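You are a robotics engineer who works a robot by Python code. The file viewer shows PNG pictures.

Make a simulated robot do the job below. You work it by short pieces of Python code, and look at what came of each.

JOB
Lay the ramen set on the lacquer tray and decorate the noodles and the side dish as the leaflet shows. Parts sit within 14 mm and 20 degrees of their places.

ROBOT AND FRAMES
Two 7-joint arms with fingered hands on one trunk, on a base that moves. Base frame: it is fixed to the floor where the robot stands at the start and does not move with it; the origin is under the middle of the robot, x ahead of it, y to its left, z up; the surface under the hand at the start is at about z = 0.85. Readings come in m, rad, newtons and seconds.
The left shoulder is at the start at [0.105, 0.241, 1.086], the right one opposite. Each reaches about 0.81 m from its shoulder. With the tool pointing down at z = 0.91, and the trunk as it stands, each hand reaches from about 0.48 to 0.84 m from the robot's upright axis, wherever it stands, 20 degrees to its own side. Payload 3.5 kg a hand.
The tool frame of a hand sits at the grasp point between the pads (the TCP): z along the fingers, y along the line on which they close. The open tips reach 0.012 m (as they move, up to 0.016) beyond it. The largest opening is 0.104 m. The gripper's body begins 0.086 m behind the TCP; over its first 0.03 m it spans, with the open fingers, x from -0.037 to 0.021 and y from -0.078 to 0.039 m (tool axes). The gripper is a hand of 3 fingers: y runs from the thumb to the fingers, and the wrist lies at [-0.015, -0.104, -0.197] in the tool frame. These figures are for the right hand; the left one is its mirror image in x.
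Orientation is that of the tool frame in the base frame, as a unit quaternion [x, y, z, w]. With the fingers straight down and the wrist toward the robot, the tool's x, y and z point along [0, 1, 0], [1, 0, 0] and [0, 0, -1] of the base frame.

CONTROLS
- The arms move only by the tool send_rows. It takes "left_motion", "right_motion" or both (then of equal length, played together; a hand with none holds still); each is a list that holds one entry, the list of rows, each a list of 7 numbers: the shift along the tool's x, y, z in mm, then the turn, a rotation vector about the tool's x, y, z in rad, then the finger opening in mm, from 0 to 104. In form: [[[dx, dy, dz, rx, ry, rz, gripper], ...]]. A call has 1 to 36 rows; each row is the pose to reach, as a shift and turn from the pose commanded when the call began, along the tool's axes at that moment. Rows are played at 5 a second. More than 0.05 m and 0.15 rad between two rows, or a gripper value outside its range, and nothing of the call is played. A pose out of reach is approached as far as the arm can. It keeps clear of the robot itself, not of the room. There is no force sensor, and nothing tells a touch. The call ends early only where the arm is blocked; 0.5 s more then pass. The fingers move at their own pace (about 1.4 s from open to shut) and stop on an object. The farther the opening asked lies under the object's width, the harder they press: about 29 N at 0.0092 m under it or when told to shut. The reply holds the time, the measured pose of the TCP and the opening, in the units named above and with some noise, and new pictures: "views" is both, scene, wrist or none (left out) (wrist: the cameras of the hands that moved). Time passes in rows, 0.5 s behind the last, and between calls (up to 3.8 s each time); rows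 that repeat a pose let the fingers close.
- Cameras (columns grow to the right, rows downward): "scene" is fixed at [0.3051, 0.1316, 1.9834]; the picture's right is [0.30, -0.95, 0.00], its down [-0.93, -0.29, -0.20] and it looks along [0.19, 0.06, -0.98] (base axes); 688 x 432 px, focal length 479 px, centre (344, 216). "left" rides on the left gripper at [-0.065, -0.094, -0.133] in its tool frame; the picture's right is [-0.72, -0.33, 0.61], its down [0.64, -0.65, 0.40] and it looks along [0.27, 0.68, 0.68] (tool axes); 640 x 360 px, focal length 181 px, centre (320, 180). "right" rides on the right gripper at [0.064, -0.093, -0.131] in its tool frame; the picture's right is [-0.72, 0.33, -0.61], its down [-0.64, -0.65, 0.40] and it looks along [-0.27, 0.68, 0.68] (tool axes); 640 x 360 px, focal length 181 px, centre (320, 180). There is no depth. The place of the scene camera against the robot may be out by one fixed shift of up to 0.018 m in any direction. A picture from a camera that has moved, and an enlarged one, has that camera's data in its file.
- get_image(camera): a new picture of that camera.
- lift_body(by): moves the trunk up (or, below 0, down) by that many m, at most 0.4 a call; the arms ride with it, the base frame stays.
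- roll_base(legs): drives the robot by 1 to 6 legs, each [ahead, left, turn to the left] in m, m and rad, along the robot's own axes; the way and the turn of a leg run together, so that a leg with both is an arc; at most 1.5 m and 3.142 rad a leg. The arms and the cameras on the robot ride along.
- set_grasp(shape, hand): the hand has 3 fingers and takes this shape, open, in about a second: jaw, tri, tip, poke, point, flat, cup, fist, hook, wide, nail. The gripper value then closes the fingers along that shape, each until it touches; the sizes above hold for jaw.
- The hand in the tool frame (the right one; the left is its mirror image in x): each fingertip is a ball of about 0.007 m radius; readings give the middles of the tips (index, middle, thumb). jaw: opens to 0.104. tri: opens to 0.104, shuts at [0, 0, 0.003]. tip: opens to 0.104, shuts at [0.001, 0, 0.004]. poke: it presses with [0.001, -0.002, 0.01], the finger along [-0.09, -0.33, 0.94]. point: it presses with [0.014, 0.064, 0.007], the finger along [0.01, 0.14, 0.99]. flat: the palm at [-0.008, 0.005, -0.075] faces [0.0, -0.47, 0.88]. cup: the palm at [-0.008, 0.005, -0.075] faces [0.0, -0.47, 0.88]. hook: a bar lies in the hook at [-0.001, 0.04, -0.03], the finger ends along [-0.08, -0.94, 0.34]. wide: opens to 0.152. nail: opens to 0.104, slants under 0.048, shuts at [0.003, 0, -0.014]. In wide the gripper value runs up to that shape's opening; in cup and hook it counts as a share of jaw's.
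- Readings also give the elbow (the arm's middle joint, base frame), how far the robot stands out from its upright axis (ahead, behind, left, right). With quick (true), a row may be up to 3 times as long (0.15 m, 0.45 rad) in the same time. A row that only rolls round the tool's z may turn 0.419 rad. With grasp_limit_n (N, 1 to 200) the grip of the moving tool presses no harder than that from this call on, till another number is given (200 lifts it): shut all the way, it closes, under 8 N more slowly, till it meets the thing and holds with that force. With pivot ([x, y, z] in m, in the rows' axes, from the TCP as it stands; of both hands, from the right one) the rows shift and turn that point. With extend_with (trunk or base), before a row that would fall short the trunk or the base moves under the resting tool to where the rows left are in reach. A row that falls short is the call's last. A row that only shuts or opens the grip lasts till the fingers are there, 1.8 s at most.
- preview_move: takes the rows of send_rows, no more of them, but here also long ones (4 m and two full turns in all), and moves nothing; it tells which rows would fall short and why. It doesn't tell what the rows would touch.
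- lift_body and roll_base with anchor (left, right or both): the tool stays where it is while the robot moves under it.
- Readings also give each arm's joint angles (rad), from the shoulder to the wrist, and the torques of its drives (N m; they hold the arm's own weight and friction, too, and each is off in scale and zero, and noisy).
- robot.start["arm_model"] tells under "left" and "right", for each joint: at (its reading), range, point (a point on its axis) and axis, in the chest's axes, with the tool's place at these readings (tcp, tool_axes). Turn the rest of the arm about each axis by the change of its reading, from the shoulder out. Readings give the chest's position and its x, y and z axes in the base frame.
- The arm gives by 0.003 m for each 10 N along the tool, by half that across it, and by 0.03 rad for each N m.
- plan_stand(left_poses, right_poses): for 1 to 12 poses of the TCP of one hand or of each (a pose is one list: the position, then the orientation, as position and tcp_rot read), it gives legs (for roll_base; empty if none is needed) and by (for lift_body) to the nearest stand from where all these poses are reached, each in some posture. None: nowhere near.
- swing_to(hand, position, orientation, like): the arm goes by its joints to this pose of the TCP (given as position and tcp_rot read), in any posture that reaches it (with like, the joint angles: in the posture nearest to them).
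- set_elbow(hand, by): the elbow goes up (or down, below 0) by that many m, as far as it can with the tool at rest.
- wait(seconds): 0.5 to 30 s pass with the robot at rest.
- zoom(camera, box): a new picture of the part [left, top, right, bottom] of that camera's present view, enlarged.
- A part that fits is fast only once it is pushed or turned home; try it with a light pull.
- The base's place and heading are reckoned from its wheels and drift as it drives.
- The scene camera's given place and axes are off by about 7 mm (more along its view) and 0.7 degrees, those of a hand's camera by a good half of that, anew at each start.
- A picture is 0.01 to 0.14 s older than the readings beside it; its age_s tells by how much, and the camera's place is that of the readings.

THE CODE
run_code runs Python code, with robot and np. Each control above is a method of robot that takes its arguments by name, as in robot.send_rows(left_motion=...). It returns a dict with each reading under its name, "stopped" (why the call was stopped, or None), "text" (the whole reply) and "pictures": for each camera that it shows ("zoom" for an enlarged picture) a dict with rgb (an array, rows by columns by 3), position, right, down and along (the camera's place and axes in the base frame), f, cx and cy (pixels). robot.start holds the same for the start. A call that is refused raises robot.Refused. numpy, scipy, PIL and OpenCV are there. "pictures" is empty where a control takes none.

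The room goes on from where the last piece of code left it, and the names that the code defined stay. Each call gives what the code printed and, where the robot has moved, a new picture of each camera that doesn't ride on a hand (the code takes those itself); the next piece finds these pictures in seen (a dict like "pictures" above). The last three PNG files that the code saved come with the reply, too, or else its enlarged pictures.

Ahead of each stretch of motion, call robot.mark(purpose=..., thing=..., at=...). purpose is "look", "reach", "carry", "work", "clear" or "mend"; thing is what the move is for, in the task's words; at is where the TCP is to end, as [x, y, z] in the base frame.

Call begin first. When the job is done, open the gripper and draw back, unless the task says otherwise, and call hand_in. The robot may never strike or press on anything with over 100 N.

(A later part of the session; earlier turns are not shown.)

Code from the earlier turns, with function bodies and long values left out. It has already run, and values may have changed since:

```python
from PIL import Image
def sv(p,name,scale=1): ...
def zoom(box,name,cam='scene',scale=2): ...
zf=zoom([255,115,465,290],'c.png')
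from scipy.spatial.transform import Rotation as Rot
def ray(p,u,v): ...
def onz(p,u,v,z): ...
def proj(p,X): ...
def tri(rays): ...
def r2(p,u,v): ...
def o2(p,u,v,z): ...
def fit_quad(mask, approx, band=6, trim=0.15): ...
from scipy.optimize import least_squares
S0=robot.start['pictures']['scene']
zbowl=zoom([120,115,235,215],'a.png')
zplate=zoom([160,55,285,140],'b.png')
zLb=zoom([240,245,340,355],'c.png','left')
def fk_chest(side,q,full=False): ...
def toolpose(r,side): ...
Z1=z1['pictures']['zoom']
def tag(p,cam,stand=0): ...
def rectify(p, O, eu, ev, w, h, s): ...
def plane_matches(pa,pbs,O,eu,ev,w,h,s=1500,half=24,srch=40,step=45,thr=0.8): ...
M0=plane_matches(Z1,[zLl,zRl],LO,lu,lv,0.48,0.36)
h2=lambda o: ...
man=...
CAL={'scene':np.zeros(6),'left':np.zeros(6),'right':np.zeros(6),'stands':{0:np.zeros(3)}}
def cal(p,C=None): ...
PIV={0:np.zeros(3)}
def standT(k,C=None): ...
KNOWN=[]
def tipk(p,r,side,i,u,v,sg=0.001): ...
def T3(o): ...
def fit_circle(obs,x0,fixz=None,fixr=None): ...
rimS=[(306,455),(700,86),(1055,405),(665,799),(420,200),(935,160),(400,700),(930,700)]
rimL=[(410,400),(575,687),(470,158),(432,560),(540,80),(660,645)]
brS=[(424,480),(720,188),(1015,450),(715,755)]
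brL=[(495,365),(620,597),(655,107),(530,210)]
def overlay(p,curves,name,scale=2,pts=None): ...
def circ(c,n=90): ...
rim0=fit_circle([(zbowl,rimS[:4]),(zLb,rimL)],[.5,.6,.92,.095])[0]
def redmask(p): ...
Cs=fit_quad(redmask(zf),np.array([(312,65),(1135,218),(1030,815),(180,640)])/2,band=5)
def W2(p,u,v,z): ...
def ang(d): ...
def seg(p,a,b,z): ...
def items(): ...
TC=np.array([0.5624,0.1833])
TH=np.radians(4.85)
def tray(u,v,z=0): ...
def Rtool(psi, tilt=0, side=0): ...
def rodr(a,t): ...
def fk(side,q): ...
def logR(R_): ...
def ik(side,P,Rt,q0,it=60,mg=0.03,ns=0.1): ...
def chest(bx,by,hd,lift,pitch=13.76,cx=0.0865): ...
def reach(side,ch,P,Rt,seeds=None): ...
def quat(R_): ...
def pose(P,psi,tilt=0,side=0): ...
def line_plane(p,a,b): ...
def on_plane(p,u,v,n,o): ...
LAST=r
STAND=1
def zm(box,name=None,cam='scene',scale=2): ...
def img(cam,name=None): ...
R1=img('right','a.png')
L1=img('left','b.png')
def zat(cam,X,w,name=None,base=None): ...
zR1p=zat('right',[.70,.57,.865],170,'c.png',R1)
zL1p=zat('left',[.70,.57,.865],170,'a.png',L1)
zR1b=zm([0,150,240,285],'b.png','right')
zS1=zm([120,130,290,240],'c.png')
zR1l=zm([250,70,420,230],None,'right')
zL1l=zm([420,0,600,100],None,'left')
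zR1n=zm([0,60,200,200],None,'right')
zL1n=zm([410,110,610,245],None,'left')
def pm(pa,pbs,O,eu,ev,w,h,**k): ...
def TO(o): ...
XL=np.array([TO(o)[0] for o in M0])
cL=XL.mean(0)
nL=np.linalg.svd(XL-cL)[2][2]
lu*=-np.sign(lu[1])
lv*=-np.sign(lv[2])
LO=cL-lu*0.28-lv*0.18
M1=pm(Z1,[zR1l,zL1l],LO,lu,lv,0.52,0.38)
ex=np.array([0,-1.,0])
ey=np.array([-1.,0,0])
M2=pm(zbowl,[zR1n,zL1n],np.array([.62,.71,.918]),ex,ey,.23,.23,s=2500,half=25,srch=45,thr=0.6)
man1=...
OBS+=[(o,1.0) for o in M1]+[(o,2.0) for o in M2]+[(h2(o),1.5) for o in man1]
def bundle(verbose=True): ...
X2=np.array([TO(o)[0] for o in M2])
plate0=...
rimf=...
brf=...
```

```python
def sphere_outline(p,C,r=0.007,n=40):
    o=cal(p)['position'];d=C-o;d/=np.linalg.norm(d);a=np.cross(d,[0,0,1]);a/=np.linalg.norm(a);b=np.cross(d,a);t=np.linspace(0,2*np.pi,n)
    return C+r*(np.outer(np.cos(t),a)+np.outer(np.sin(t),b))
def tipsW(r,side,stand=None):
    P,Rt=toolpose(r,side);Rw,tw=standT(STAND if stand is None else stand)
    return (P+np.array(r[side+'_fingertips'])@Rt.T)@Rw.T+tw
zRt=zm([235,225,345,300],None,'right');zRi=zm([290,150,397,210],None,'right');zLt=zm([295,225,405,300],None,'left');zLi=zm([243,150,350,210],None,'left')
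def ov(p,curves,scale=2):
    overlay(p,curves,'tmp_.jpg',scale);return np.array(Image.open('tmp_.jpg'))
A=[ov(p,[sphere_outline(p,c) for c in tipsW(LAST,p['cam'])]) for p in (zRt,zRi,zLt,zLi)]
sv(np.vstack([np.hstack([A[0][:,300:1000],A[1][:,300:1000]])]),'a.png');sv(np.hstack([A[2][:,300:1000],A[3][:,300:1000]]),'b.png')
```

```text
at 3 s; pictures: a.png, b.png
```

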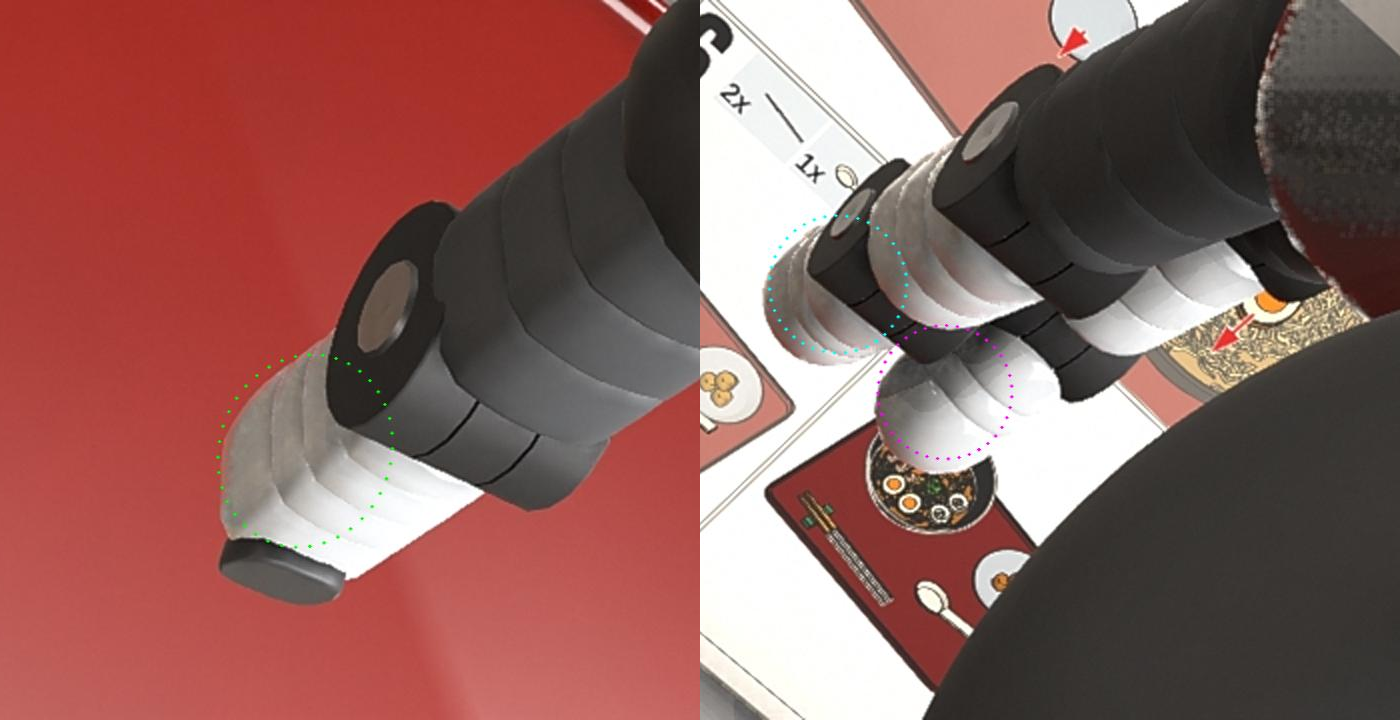

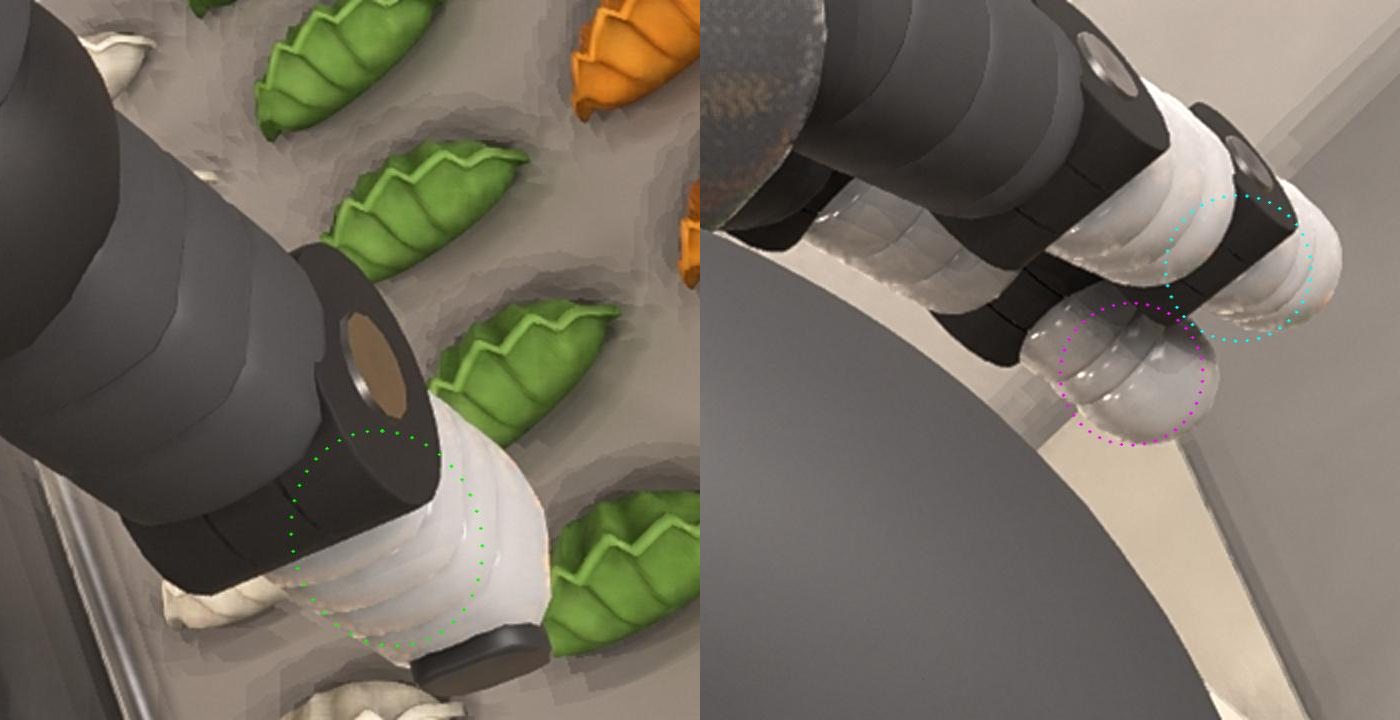

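```python
KNOWN.clear()
for p,s,i,u,v in [(zRt,'right',2,612,468),(zRi,'right',0,433,297),(zRi,'right',1,545,406),(zLt,'left',2,753,545),(zLi,'left',0,870,259),(zLi,'left',1,747,372)]:
    tipk(p,LAST,s,i,u,v,0.0008 if i==2 else 0.0005)
bundle()
def report():
    global plate0,rimf,brf
    for o in man[:5]+man1: print(T3(o)[0],np.round(T3(o)[1],4))
    X2=np.array([TO(o)[0] for o in M2]);A_=np.c_[X2[:,:2]-X2[:,:2].mean(0),np.ones(len(X2))];print('noodle plane',np.linalg.lstsq(A_,X2[:,2],rcond=None)[0])
    plate0=fit_circle([(zplate,[(510,465),(780,223),(1020,450),(750,698)]),(zR1p,[(502,300),(630,206),(899,400),(770,503)]),(zL1p,[(446,350),(735,142),(878,245),(600,452)])],[.7,.56,.87,.06]);print('plate',plate0)
    rimf=fit_circle([(zbowl,rimS[:4]),(zLb,rimL),(zR1p,[(448,470),(365,285),(260,718),(0,70)]),(zR1b,[(530,179),(950,0),(130,107)]),(zL1p,[(1170,317),(562,700),(780,430)])],[.5,.6,.92,.095]);print('rim',rimf)
report()
for p in (zRt,zRi,R1): print(p['position'],p['along'])
```

```text
{'scene': array([ 0.0035, -0.0037, -0.0038, -0.0053, -0.0054,  0.0083]), 'left': array([-0.0061,  0.0012,  0.0061, -0.001 ,  0.0043, -0.0085]), 'right': array([ 0.0002, -0.0009, -0.01  ,  0.0069,  0.0042, -0.0003]), 'stands': {0: array([0., 0., 0.]), 1: array([0.0009, 0.002 , 0.0013])}}
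rms 0.15041984243572065 med 0.043539950402002314 known [-0.4 -0.6  0.1  0.5  0.7  0.3 -0.2  0.2 -0.3 -1.8  0.3 -0.2 -0.7  0.  -0.7  1.5 -0.8  1.1]
sd [0.0026 0.0044 0.0019 0.0047 0.0028 0.0024 0.001  0.0008 0.0014 0.0035 0.0039 0.0022 0.0008 0.0009 0.0015 0.0039 0.0036 0.002  0.0012 0.0018 0.0013]
[ 0.6829 -0.0796  0.8697] [0.0005 0.0004 0.0005]
[ 0.7313 -0.1347  0.8611] [0.0003 0.0004 0.0002]
[ 0.6153 -0.1933  0.8616] [0.0002 0.0003 0.0002]
[ 0.5726 -0.2709  0.8698] [0.0004 0.0004]
[ 0.5064 -0.1395  0.8648] [0.0003 0.0008 0.0007]
[0.6445 0.4931 0.8569] [0.0005 0.0005 0.0002]
[0.6376 0.562  0.8573] [0.0002 0.0002]
[0.6146 0.471  0.8564] [0.0001 0.0002 0.0001]
[0.545  0.4645 0.8609] [0.0002 0.0002]
[0.3973 0.4972 0.8599] [0.0004 0.0002 0.0003]
[0.4551 0.5043 0.8539] [0.0003 0.0003 0.0002]
[0.7822 0.6833 0.8899] [0.0006 0.0006]
noodle plane [-0.0035  0.0047  0.9106]
plate (array([0.7184, 0.5601, 0.8766, 0.0624]), np.float64(0.0004840754025341107))
rim (array([0.5084, 0.5983, 0.9404, 0.0985]), np.float64(0.0022644376902797303))
[0.3912 0.3586 1.3007] [ 0.7032 -0.2135 -0.6781]
[0.3912 0.3586 1.3007] [ 0.7032 -0.2135 -0.6781]
[0.3912 0.3586 1.3007] [ 0.7032 -0.2135 -0.6781]
at 3 s; pictures: none, as the robot has not moved
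```

```python
def decomp(R_):
    tilt=np.degrees(np.arcsin(np.clip(R_[2,1],-1,1)));psi=np.degrees(np.arctan2(R_[1,1],R_[0,1]))
    M=Rtool(psi,tilt).T@R_;return psi,tilt,np.degrees(np.arctan2(M[0,2],M[0,0]))
PSI={'left':5.,'right':5.};OPEN={'left':104.,'right':104.}
def cur(side,r=None):
    P,Rt=toolpose(r or LAST,side);Rw,tw=standT(STAND);return Rw@P+tw,Rw@Rt
def state(side):
    P,Rt=cur(side);psi,tl,sd=decomp(Rt);psi+=360*round((PSI[side]-psi)/360);return np.r_[P,psi,tl,sd]
def wp(P,psi,tilt=0,side=0,o=None,v=46,b=0.04): return dict(x=np.r_[np.array(P,float),psi,tilt,side],o=o,v=v,b=b)
def dense(x0,wps,o0):
    X=[x0]+[w['x'] for w in wps];n=len(wps);out=[];o=o0
    ln=lambda a,b:max(np.linalg.norm((b-a)[:3]),np.radians(np.linalg.norm((b-a)[3:]))*0.1,1e-9)
    fr=[(0,0)]+[(min(.5,wps[i]['b']/ln(X[i],X[i+1])),min(.5,wps[i]['b']/ln(X[i+1],X[i+2]))) for i in range(n-1)]+[(0,0)]
    for i,w in enumerate(wps):
        if w['o'] is not None:o=w['o']
        a,b=X[i],X[i+1]
        for t in np.linspace(fr[i][1],1-fr[i+1][0],30,endpoint=(i==n-1)): out.append((a+(b-a)*t,o,w['v']))
        if i<n-1:
            p0=a+(b-a)*(1-fr[i+1][0]);p2=b+(X[i+2]-b)*fr[i+1][1]
            for t in np.linspace(0,1,30,endpoint=False): out.append(((1-t)**2*p0+2*t*(1-t)*b+t*t*p2,o,w['v']*(1-t)+wps[i+1]['v']*t))
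    return np.array([a[0] for a in out]),np.array([a[1] for a in out]),np.array([a[2] for a in out])
def timed(X,V,acc=22.,wmax=0.142):
    d=np.diff(X,axis=0);dl=np.linalg.norm(d[:,:3],axis=1)*1000
    Rs=Rot.from_matrix([Rtool(*x[3:]) for x in X]);da=(Rs[:-1].inv()*Rs[1:]).magnitude()
    ds=np.maximum(np.maximum(dl,da/wmax*47),1e-9)
    vm=np.minimum(47,V[:-1]*ds/np.maximum(dl,1e-9));v=np.r_[0,np.minimum(vm[:-1],vm[1:]),0]
    for i in range(len(ds)): v[i+1]=min(v[i+1],np.sqrt(v[i]**2+2*acc*ds[i]))
    for i in range(len(ds))[::-1]: v[i]=min(v[i],np.sqrt(v[i+1]**2+2*acc*ds[i]))
    return np.r_[0,np.cumsum(2*ds/np.maximum(v[:-1]+v[1:],1e-6))]
def plan(side,wps,n=None,x0=None,o0=None):
    X,O,V=dense(state(side) if x0 is None else x0,wps,OPEN[side] if o0 is None else o0);T=timed(X,V);n=n or max(1,int(np.ceil(T[-1])))
    ts=np.arange(1,n+1)/n*T[-1]
    return [(np.array([np.interp(t,T,X[:,k]) for k in range(6)]),float(O[min(len(O)-1,np.searchsorted(T,t))])) for t in ts]
def torows(seq,P0,R0_):
    return [[*map(float,1000*R0_.T@(x[:3]-P0)),*map(float,Rot.from_matrix(R0_.T@Rtool(*x[3:])).as_rotvec()),float(o)] for x,o in seq]
def show(r,sides):
    for s in sides:
        print(s,'at',state(s).round(4),'w',r[s+'_width'],'elbow',r[s+'_elbow'],'q',r[s+'_joint angles'])
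    print('t',r['time_s'],'chest',r['chest position'],'stopped',r['stopped'],[l for l in r['text'].split('\n') if ':' not in l])
LOG=[]
def play(seqs,quiet=False,**kw):
    global LAST
    n=len(next(iter(seqs.values())));base={s:cur(s) for s in seqs};i=0
    nch=int(np.ceil(n/36));sz=int(np.ceil(n/nch))
    while i<n:
        a={s+'_motion':[torows(q[i:i+sz],*base[s])] for s,q in seqs.items()}
        r=robot.send_rows(**a,**kw);LAST=r;LOG.append(r)
        j=min(n,i+sz)-1
        for s,q in seqs.items(): base[s]=(q[j][0][:3],Rtool(*q[j][0][3:]));PSI[s]=q[j][0][3];OPEN[s]=q[j][1]
        err={s:np.linalg.norm(cur(s)[0]-base[s][0]) for s in seqs}
        if r['stopped'] or max(err.values())>0.008:
            print(r['text']);raise RuntimeError('move fell short %s'%err)
        i+=sz
    if not quiet: show(r,seqs)
    return r
def both(**w):
    n=max(len(plan(s,x)) for s,x in w.items());return {s:plan(s,x,n) for s,x in w.items()}
def prev(seqs):
    n=len(next(iter(seqs.values())));idx=np.unique(np.linspace(0,n-1,min(n,36)).round().astype(int))
    r=robot.preview_move(**{s+'_motion':[torows([q[i] for i in idx],*cur(s))] for s,q in seqs.items()});print(n,'rows:',r['text']);return 'every row is in reach' in r['text']
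def go(check=True,lim=None,**w):
    seqs=both(**w)
    if check and not prev(seqs): raise RuntimeError('preview')
    return play(seqs,**({'grasp_limit_n':lim} if lim else {}))
def grip(lim=None,n=1,**o):
    global LAST
    r=robot.send_rows(**{s+'_motion':[[[0,0,0,0,0,0,float(v)]]*n] for s,v in o.items()},**({'grasp_limit_n':lim} if lim else {}));LAST=r;LOG.append(r)
    for s,v in o.items(): OPEN[s]=float(v);print(s,'w',r[s+'_width'],'tips',tipsW(r,s).tolist().__repr__()[:0],tipsW(r,s).round(4).tolist(),'at',state(s))
    return r
def shape(side,sh):
    global LAST
    LAST=robot.set_grasp(shape=sh,hand=side);OPEN[side]=152. if sh=='wide' else 104.;print(LAST[side+'_shape'],LAST[side+'_width'],LAST[side+'_fingertips'])
def retray():
    global TC,TH
    C=np.array([onz(cal(zf),*a,0.864) for a in Cs]);TC=C.mean(0)[:2];d=(C[0]+C[1]-C[2]-C[3])[:2];e=(C[0]+C[3]-C[1]-C[2])[:2]
    TH=(np.arctan2(d[1],d[0])*0.3+(np.arctan2(e[1],e[0])-np.pi/2)*0.7);print('tray',TC,np.degrees(TH),np.linalg.norm(d)/2,np.linalg.norm(e)/2)
retray()
pc=plate0[0][:2];pt=tray(120,65.3)[:2]
prev(both(right=[wp([*pc,.93],45),wp([*pc,.865],45,b=0.001),wp([*pc,.92],45),wp([.64,.38,.94],45),wp([*pt,.92],45),wp([*pt,.865],45)]))
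robot.mark(purpose='reach',thing='side dish plate',at=[*map(float,pc),0.868])
shape('right','wide')
go(right=[wp([*pc,.915],45,o=143)])
print(LAST['right_fingertips'])
R2=img('right','a.png');zS2=zm([160,50,300,150],'b.png')
```

```text
tray [0.5631 0.1888] 4.900901214238942 0.2981015890835994 0.41767462373229725
26 rows: every row is in reach
right fingertips at the last pose, as now bent (base frame): [[0.674, 0.118, 0.862], [0.686, 0.106, 0.86], [0.595, 0.031, 0.862]]
wide 0.15 [[0.006, 0.0804, -0.0128], [-0.0111, 0.081, -0.0121], [0.0013, -0.0828, -0.0137]]
12 rows: every row is in reach
right fingertips at the last pose, as now bent (base frame): [[0.771, 0.62, 0.929], [0.783, 0.607, 0.928], [0.658, 0.5, 0.93]]
right at [ 0.7181  0.5609  0.9141 44.8941  0.0618  0.1499] w 0.1428 elbow [0.4642, 0.2701, 1.085] q [1.791, 0.035, -1.407, 0.885, 1.358, -1.045, 0.161]
t 7.0 chest [0.1254, 0.4659, 1.092] stopped None []
[[0.0065, 0.0774, -0.0101], [-0.0111, 0.0779, -0.0092], [0.0001, -0.079, -0.0106]]
at 7 s; pictures: scene, a.png, b.png
```

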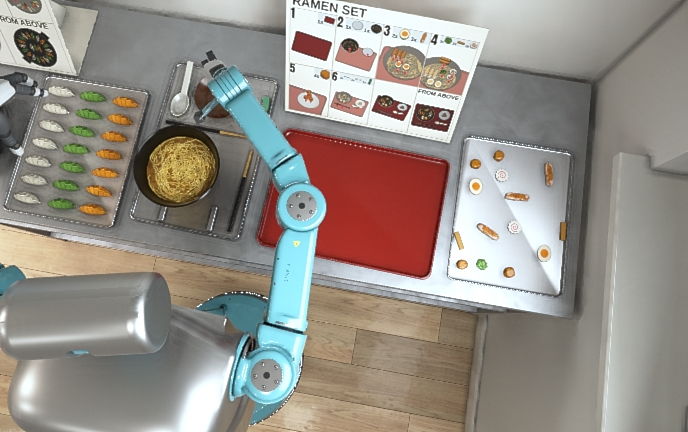

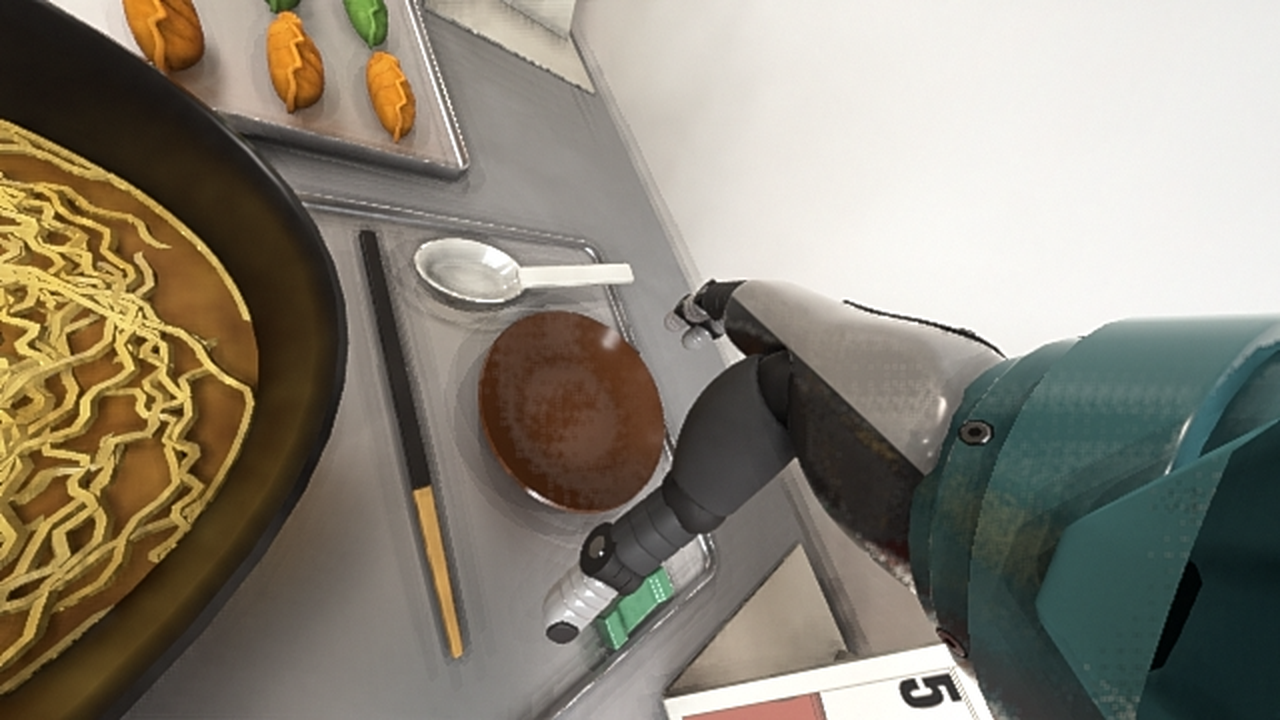

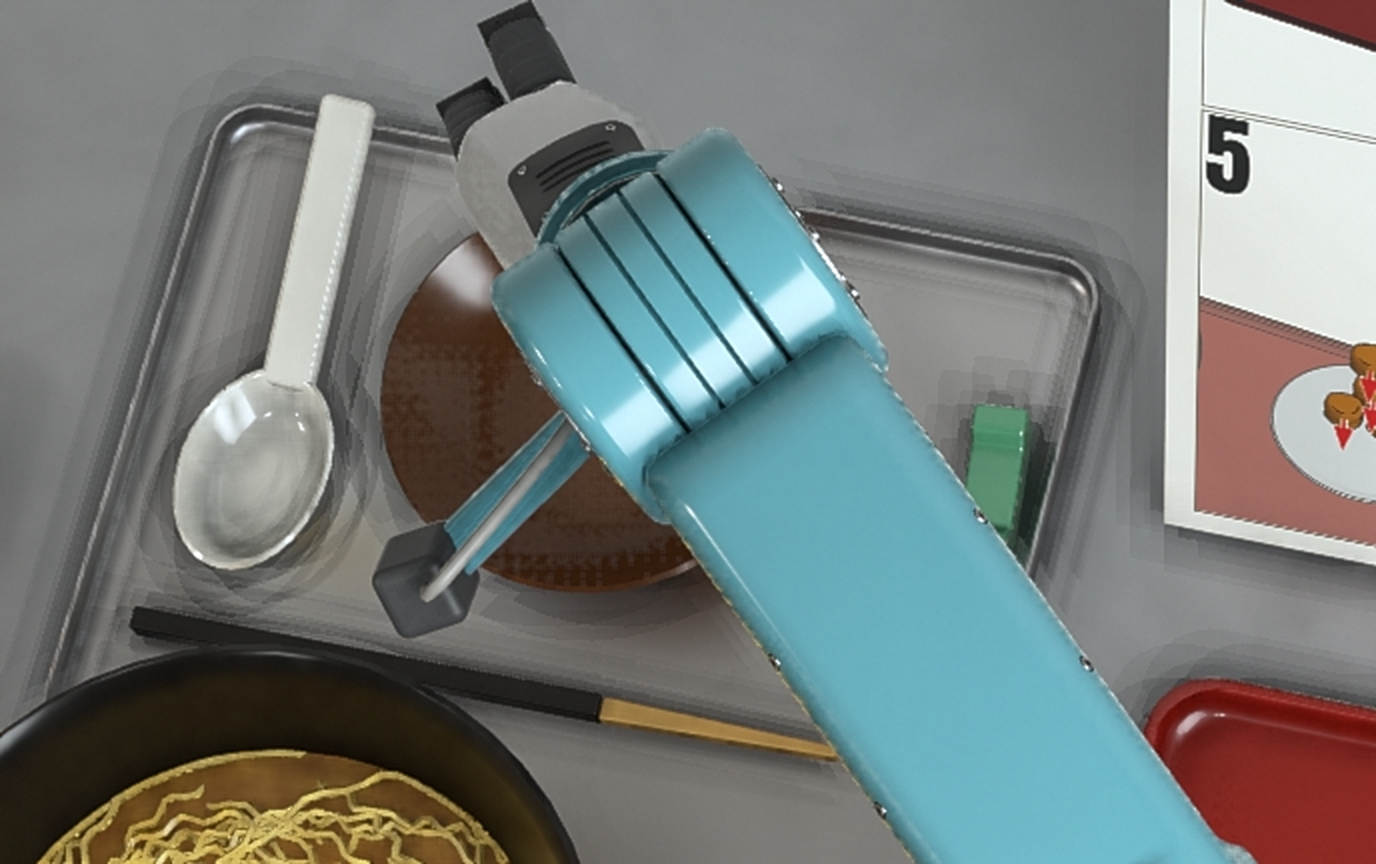

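```python
zR2p=zm([150,100,400,345],None,'right');zR2n=zm([0,50,180,350],None,'right')
M3=pm(zbowl,[zR2n],np.array([.62,.71,.9106]),ex,ey,.23,.23,s=2500,half=22,srch=25,thr=0.6);print(len(M3),np.round([TO(o)[1][0] for o in M3],4), np.round([TO(o)[0][2] for o in M3],4))
zL2h=zat('left',[.70,.55,.93],200,None)
tp=[sphere_outline(zL2h,c) for c in tipsW(LAST,'right')]
overlay(zL2h,tp+[circ(plate0[0])],'b.png')
overlay(zR2p,[circ(plate0[0]),circ(rimf[0],200)]+[sphere_outline(zR2p,c) for c in tipsW(LAST,'right')],'a.png',pts=[T3(o)[0] for o in man1])
```

```text
10 [0.0003 0.0003 0.0004 0.0004 0.0004 0.0003 0.0004 0.0003 0.0003 0.0003] [0.9094 0.9092 0.909  0.9094 0.9087 0.9094 0.9091 0.909  0.9086 0.9086]
at 7 s; pictures: b.png, a.png
```

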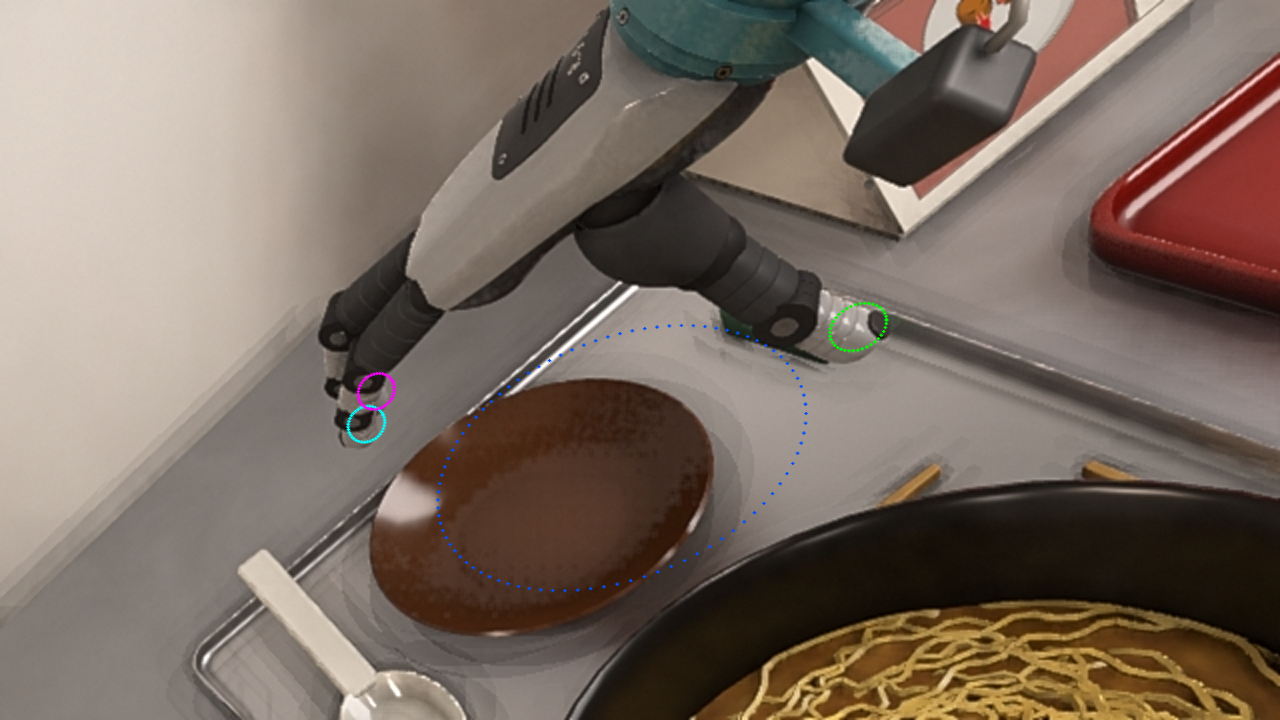

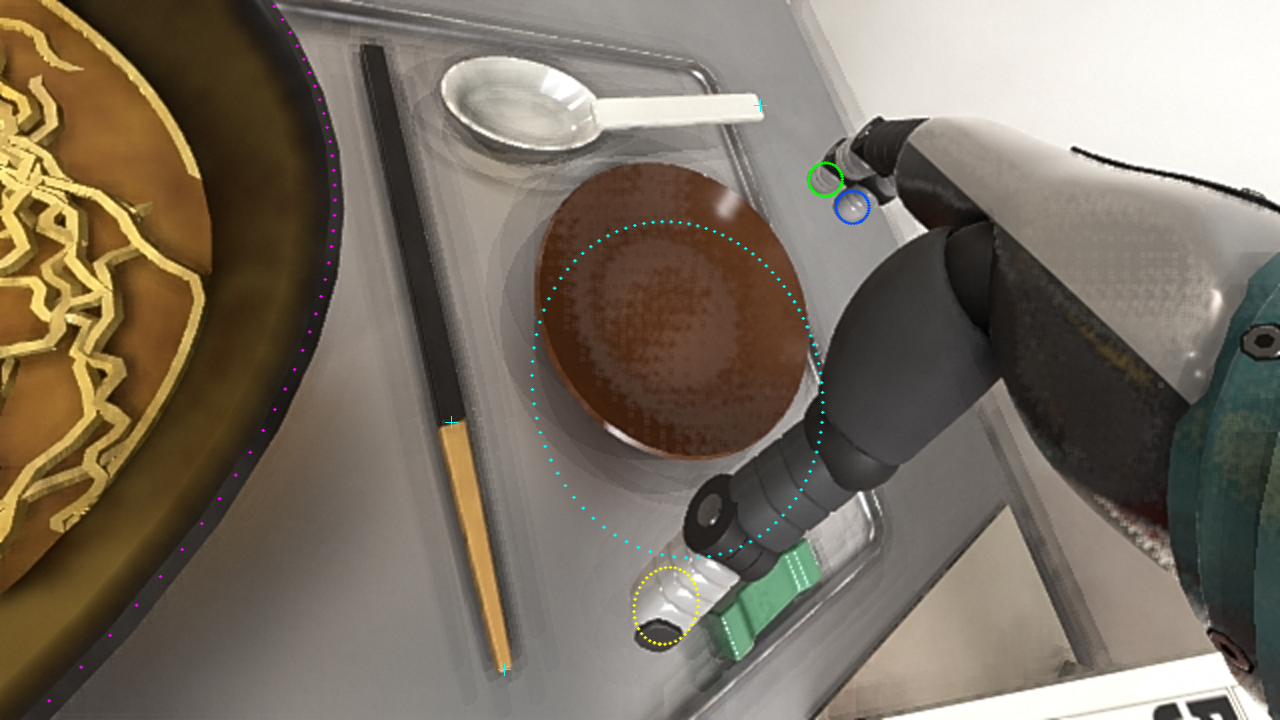

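```python
OBS+=[(o,1.5) for o in M3]
for o,uv in [(man1[0],(504,671)),(man1[1],(452,424))]: OBS.append((h2(o+[(zR2p,*uv)]),1.0))
tipk(zL2h,LAST,'right',0,359,429,0.001);tipk(zL2h,LAST,'right',2,850,334,0.0015)
bundle();report()
plate1=fit_circle([(zR2p,[(535,285),(650,163),(808,335),(690,459)]),(zL2h,[(370,545),(590,379),(714,462),(490,635)]),(zS2,[(381,400),(620,591)])],[.7,.56,.87,.06]);print('plate now',plate1)
S2=img('scene')
d=np.abs(S2['rgb'].astype(int)-S0['rgb'].astype(int)).sum(2);sv(np.clip(d*2,0,255).astype(np.uint8),'b.png',2)
zR2q=zm([150,100,400,345],None,'right')
overlay(zR2q,[circ(plate1[0]),circ(rimf[0],200)],'a.png')
```

```text
{'scene': array([ 0.0017, -0.0043, -0.0029, -0.0066, -0.0034,  0.0103]), 'left': array([-0.0066,  0.0012,  0.0059,  0.0003,  0.0075, -0.0082]), 'right': array([-0.0001, -0.0015, -0.0114,  0.0043,  0.0059, -0.0006]), 'stands': {0: array([0., 0., 0.]), 1: array([0.0016, 0.0008, 0.001 ])}}
rms 0.15865973332242256 med 0.04528091214311969 known [-0.3  0.1 -0.2  0.5  0.5  0.3 -0.3  0.  -0.4 -1.7  0.3 -0.2 -1.  -0.1 -1.1  1.2 -0.9  0.7  1.1 -0.1  1.2  0.6  0.4  0.2]
sd [0.002  0.0032 0.0015 0.0028 0.0018 0.0021 0.0008 0.0006 0.0008 0.0018 0.0019 0.0016 0.0005 0.0006 0.0011 0.0022 0.0015 0.0014 0.001  0.0014 0.0012]
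[ 0.6809 -0.0804  0.8714] [0.0005 0.0004 0.0004]
[ 0.7291 -0.1354  0.8629] [0.0003 0.0004 0.0002]
[ 0.6132 -0.1936  0.8637] [0.0001 0.0003 0.0003]
[ 0.5703 -0.2707  0.8725] [0.0005 0.0005]
[ 0.5047 -0.1397  0.8669] [0.0004 0.0008 0.0006]
[0.6437 0.4909 0.8585] [0.0004 0.0005 0.0002]
[0.6369 0.5596 0.8589] [0.0002 0.0002]
[0.6138 0.4689 0.8581] [0.0001 0.0002 0.0001]
[0.5443 0.4626 0.8628] [0.0002 0.0002]
[0.3972 0.4959 0.8605] [0.0004 0.0003 0.0002]
[0.4551 0.5029 0.8544] [0.0003 0.0002 0.0001]
[0.7815 0.6804 0.8909] [0.0006 0.0006]
noodle plane [-0.0039  0.0016  0.9118]
plate (array([0.7175, 0.5575, 0.878 , 0.0622]), np.float64(0.00047901241641547937))
rim (array([0.5086, 0.5964, 0.9409, 0.0982]), np.float64(0.0018545342530352782))
plate now (array([0.7234, 0.5879, 0.8754, 0.0623]), np.float64(0.0006073758854378483))
at 7 s; pictures: b.png, a.png
```

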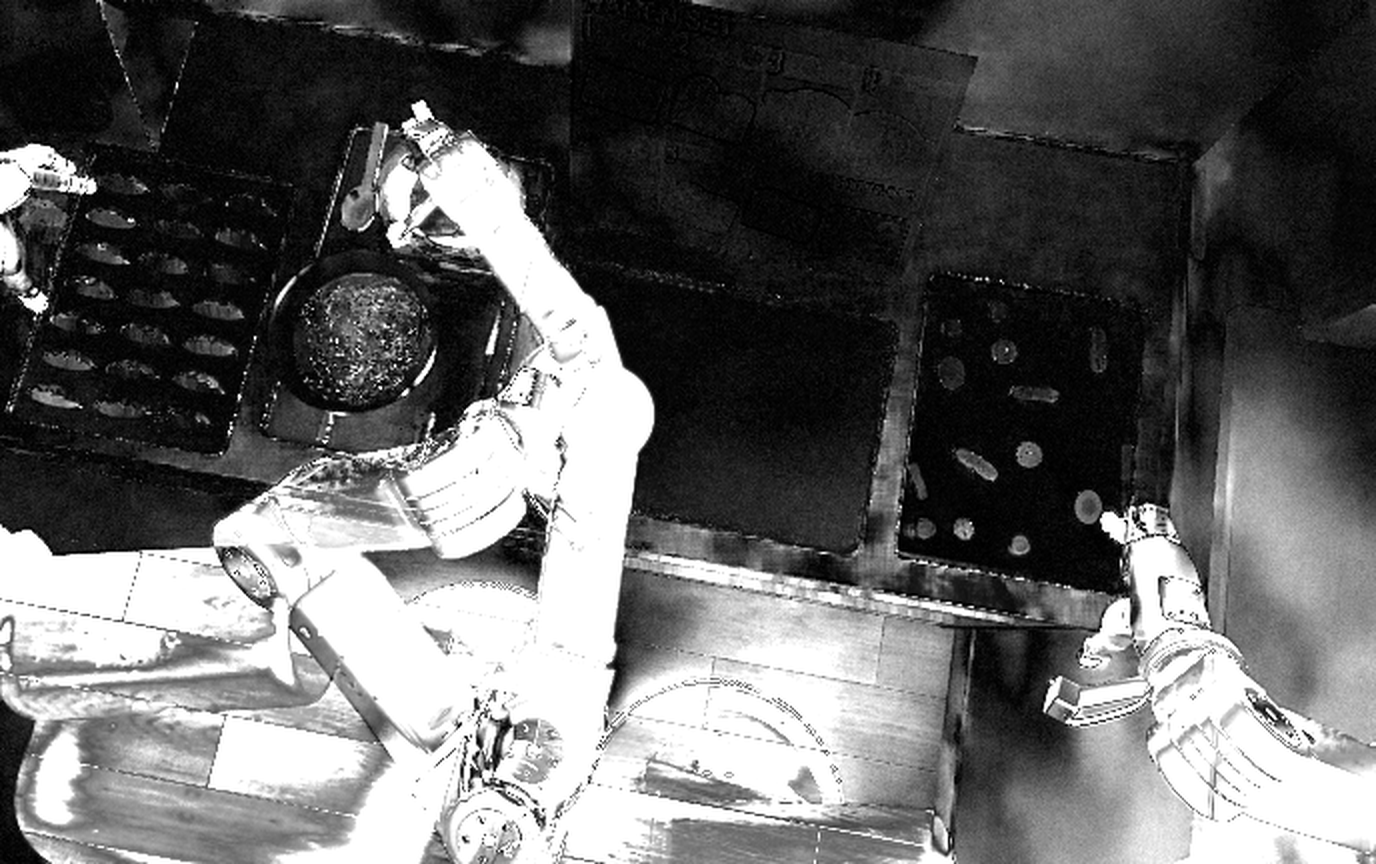

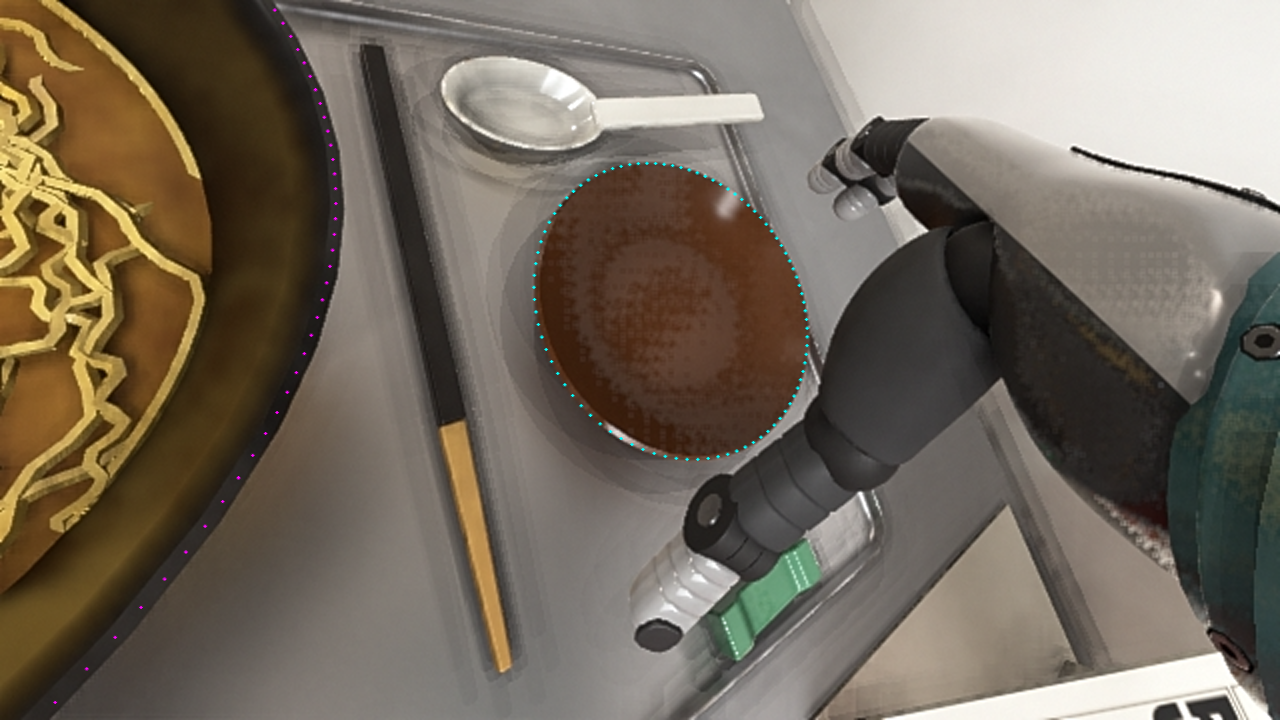

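```python
P,Rt=cur('right')
zR2t=zm([262,240,369,330],'a.png','right');zR2i=zm([300,120,407,180],'b.png','right');zL2f=zat('left',tipsW(LAST,'right')[0]*0.55+tipsW(LAST,'right')[2]*0.45+[0,0,.02],125,'c.png')
X,e=T3([(zL2h,785,327),(zR2p,708,510)]);print(Rt.T@(X-P),e)
print(LAST['right_fingertips'])
```

```text
[ 0.0074 -0.0633 -0.0251] [0.00020272348446831876, 0.00020272348446824238]
[[0.0065, 0.0774, -0.0101], [-0.0111, 0.0779, -0.0092], [0.0001, -0.079, -0.0106]]
at 7 s; pictures: a.png, b.png, c.png
```

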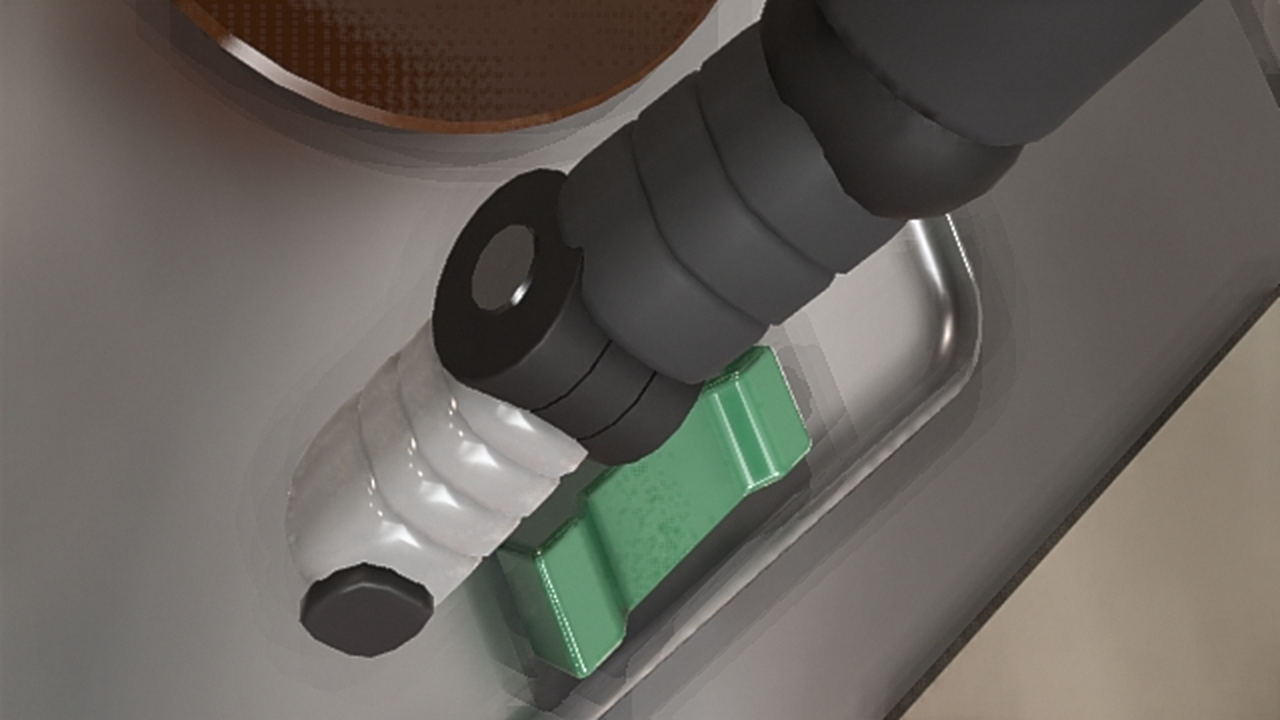

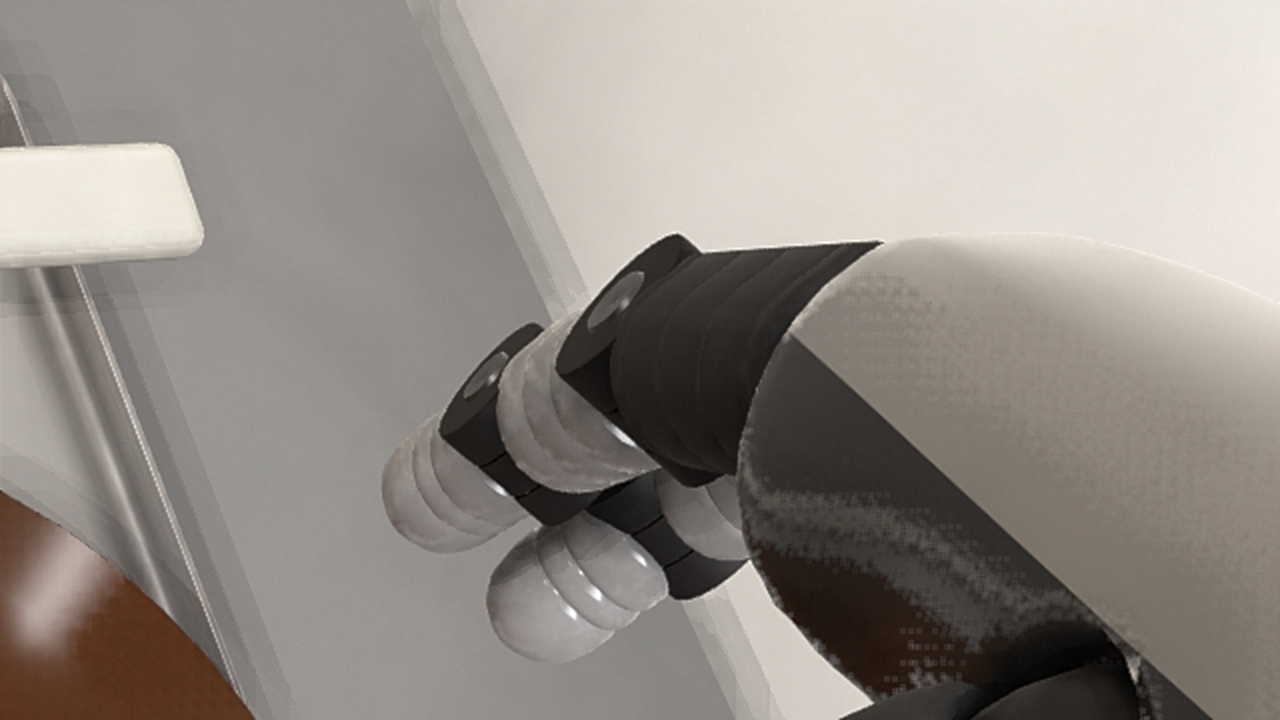

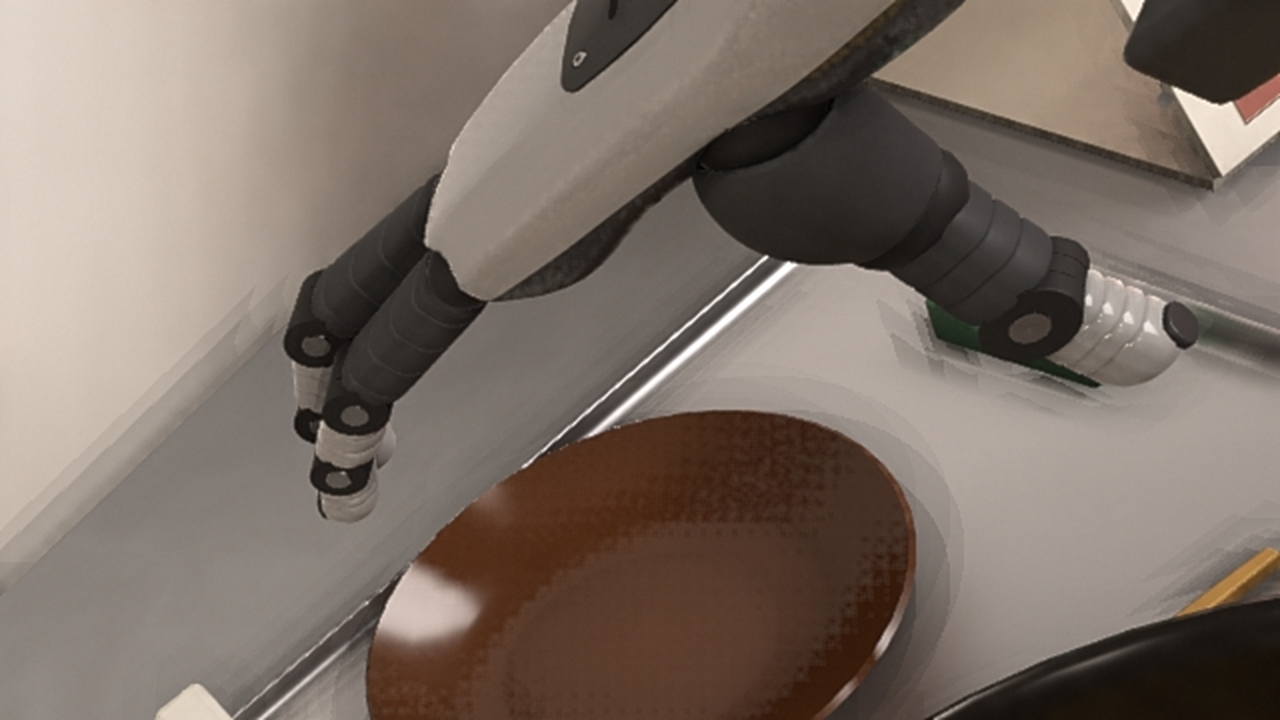

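```python
pc=plate1[0][:2].copy();PP=60;dirp=np.array([np.cos(np.radians(PP)),np.sin(np.radians(PP)),0])
Q=np.r_[pc,0.870]-0.0556*dirp;zt=Rtool(PP,40)[:,2]
pre=Q-0.026*zt+[0,0,0.006]
pt=tray(120,65.3)[:2];d2=np.array([np.cos(np.radians(30)),np.sin(np.radians(30)),0]);Q2=np.r_[pt,0.870]-0.0556*d2
ok=prev(both(right=[wp(pre+[0,0,.02],PP,40,b=.01),wp(pre,PP,40,b=.001),wp(Q,PP,40,b=.001),wp(Q+[-.01,-.01,.06],PP,40),wp([.63,.35,.93],50,40),wp(Q2+[0,0,.05],30,40),wp(Q2,30,40)]))
robot.mark(purpose='reach',thing='side dish plate',at=[float(x) for x in Q])
shape('right','jaw')
go(right=[wp(pre+[0,0,.02],PP,38,o=20,b=.012),wp(pre,PP,40,v=20)])
print(LAST['right_fingertips'])
R3=img('right','a.png');zR3=zm([170,120,400,300],'b.png','right');zL3=zat('left',Q,130,'c.png')
```

```text
21 rows: every row is in reach
right fingertips at the last pose, as now bent (base frame): [[0.633, 0.077, 0.929], [0.642, 0.062, 0.929], [0.531, 0.011, 0.829]]
jaw 0.0981 [[0.0066, 0.0555, 0.0045], [-0.011, 0.0602, 0.0042], [0.0021, -0.0602, 0.0007]]
8 rows: every row is in reach
right fingertips at the last pose, as now bent (base frame): [[0.703, 0.564, 0.928], [0.72, 0.559, 0.932], [0.663, 0.485, 0.858]]
right at [ 0.6884  0.5248  0.8963 60.1158 39.8916  0.2648] w 0.021 elbow [0.4284, 0.1073, 0.9964] q [1.461, 0.565, -1.398, 1.534, 1.381, -0.197, -0.105]
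t 10.2 chest [0.125, 0.4659, 1.092] stopped None []
[[0.0053, 0.0174, 0.0042], [-0.0105, 0.0164, 0.004], [0.0001, -0.019, 0.0034]]
at 10 s; pictures: scene, a.png, b.png, c.png
```

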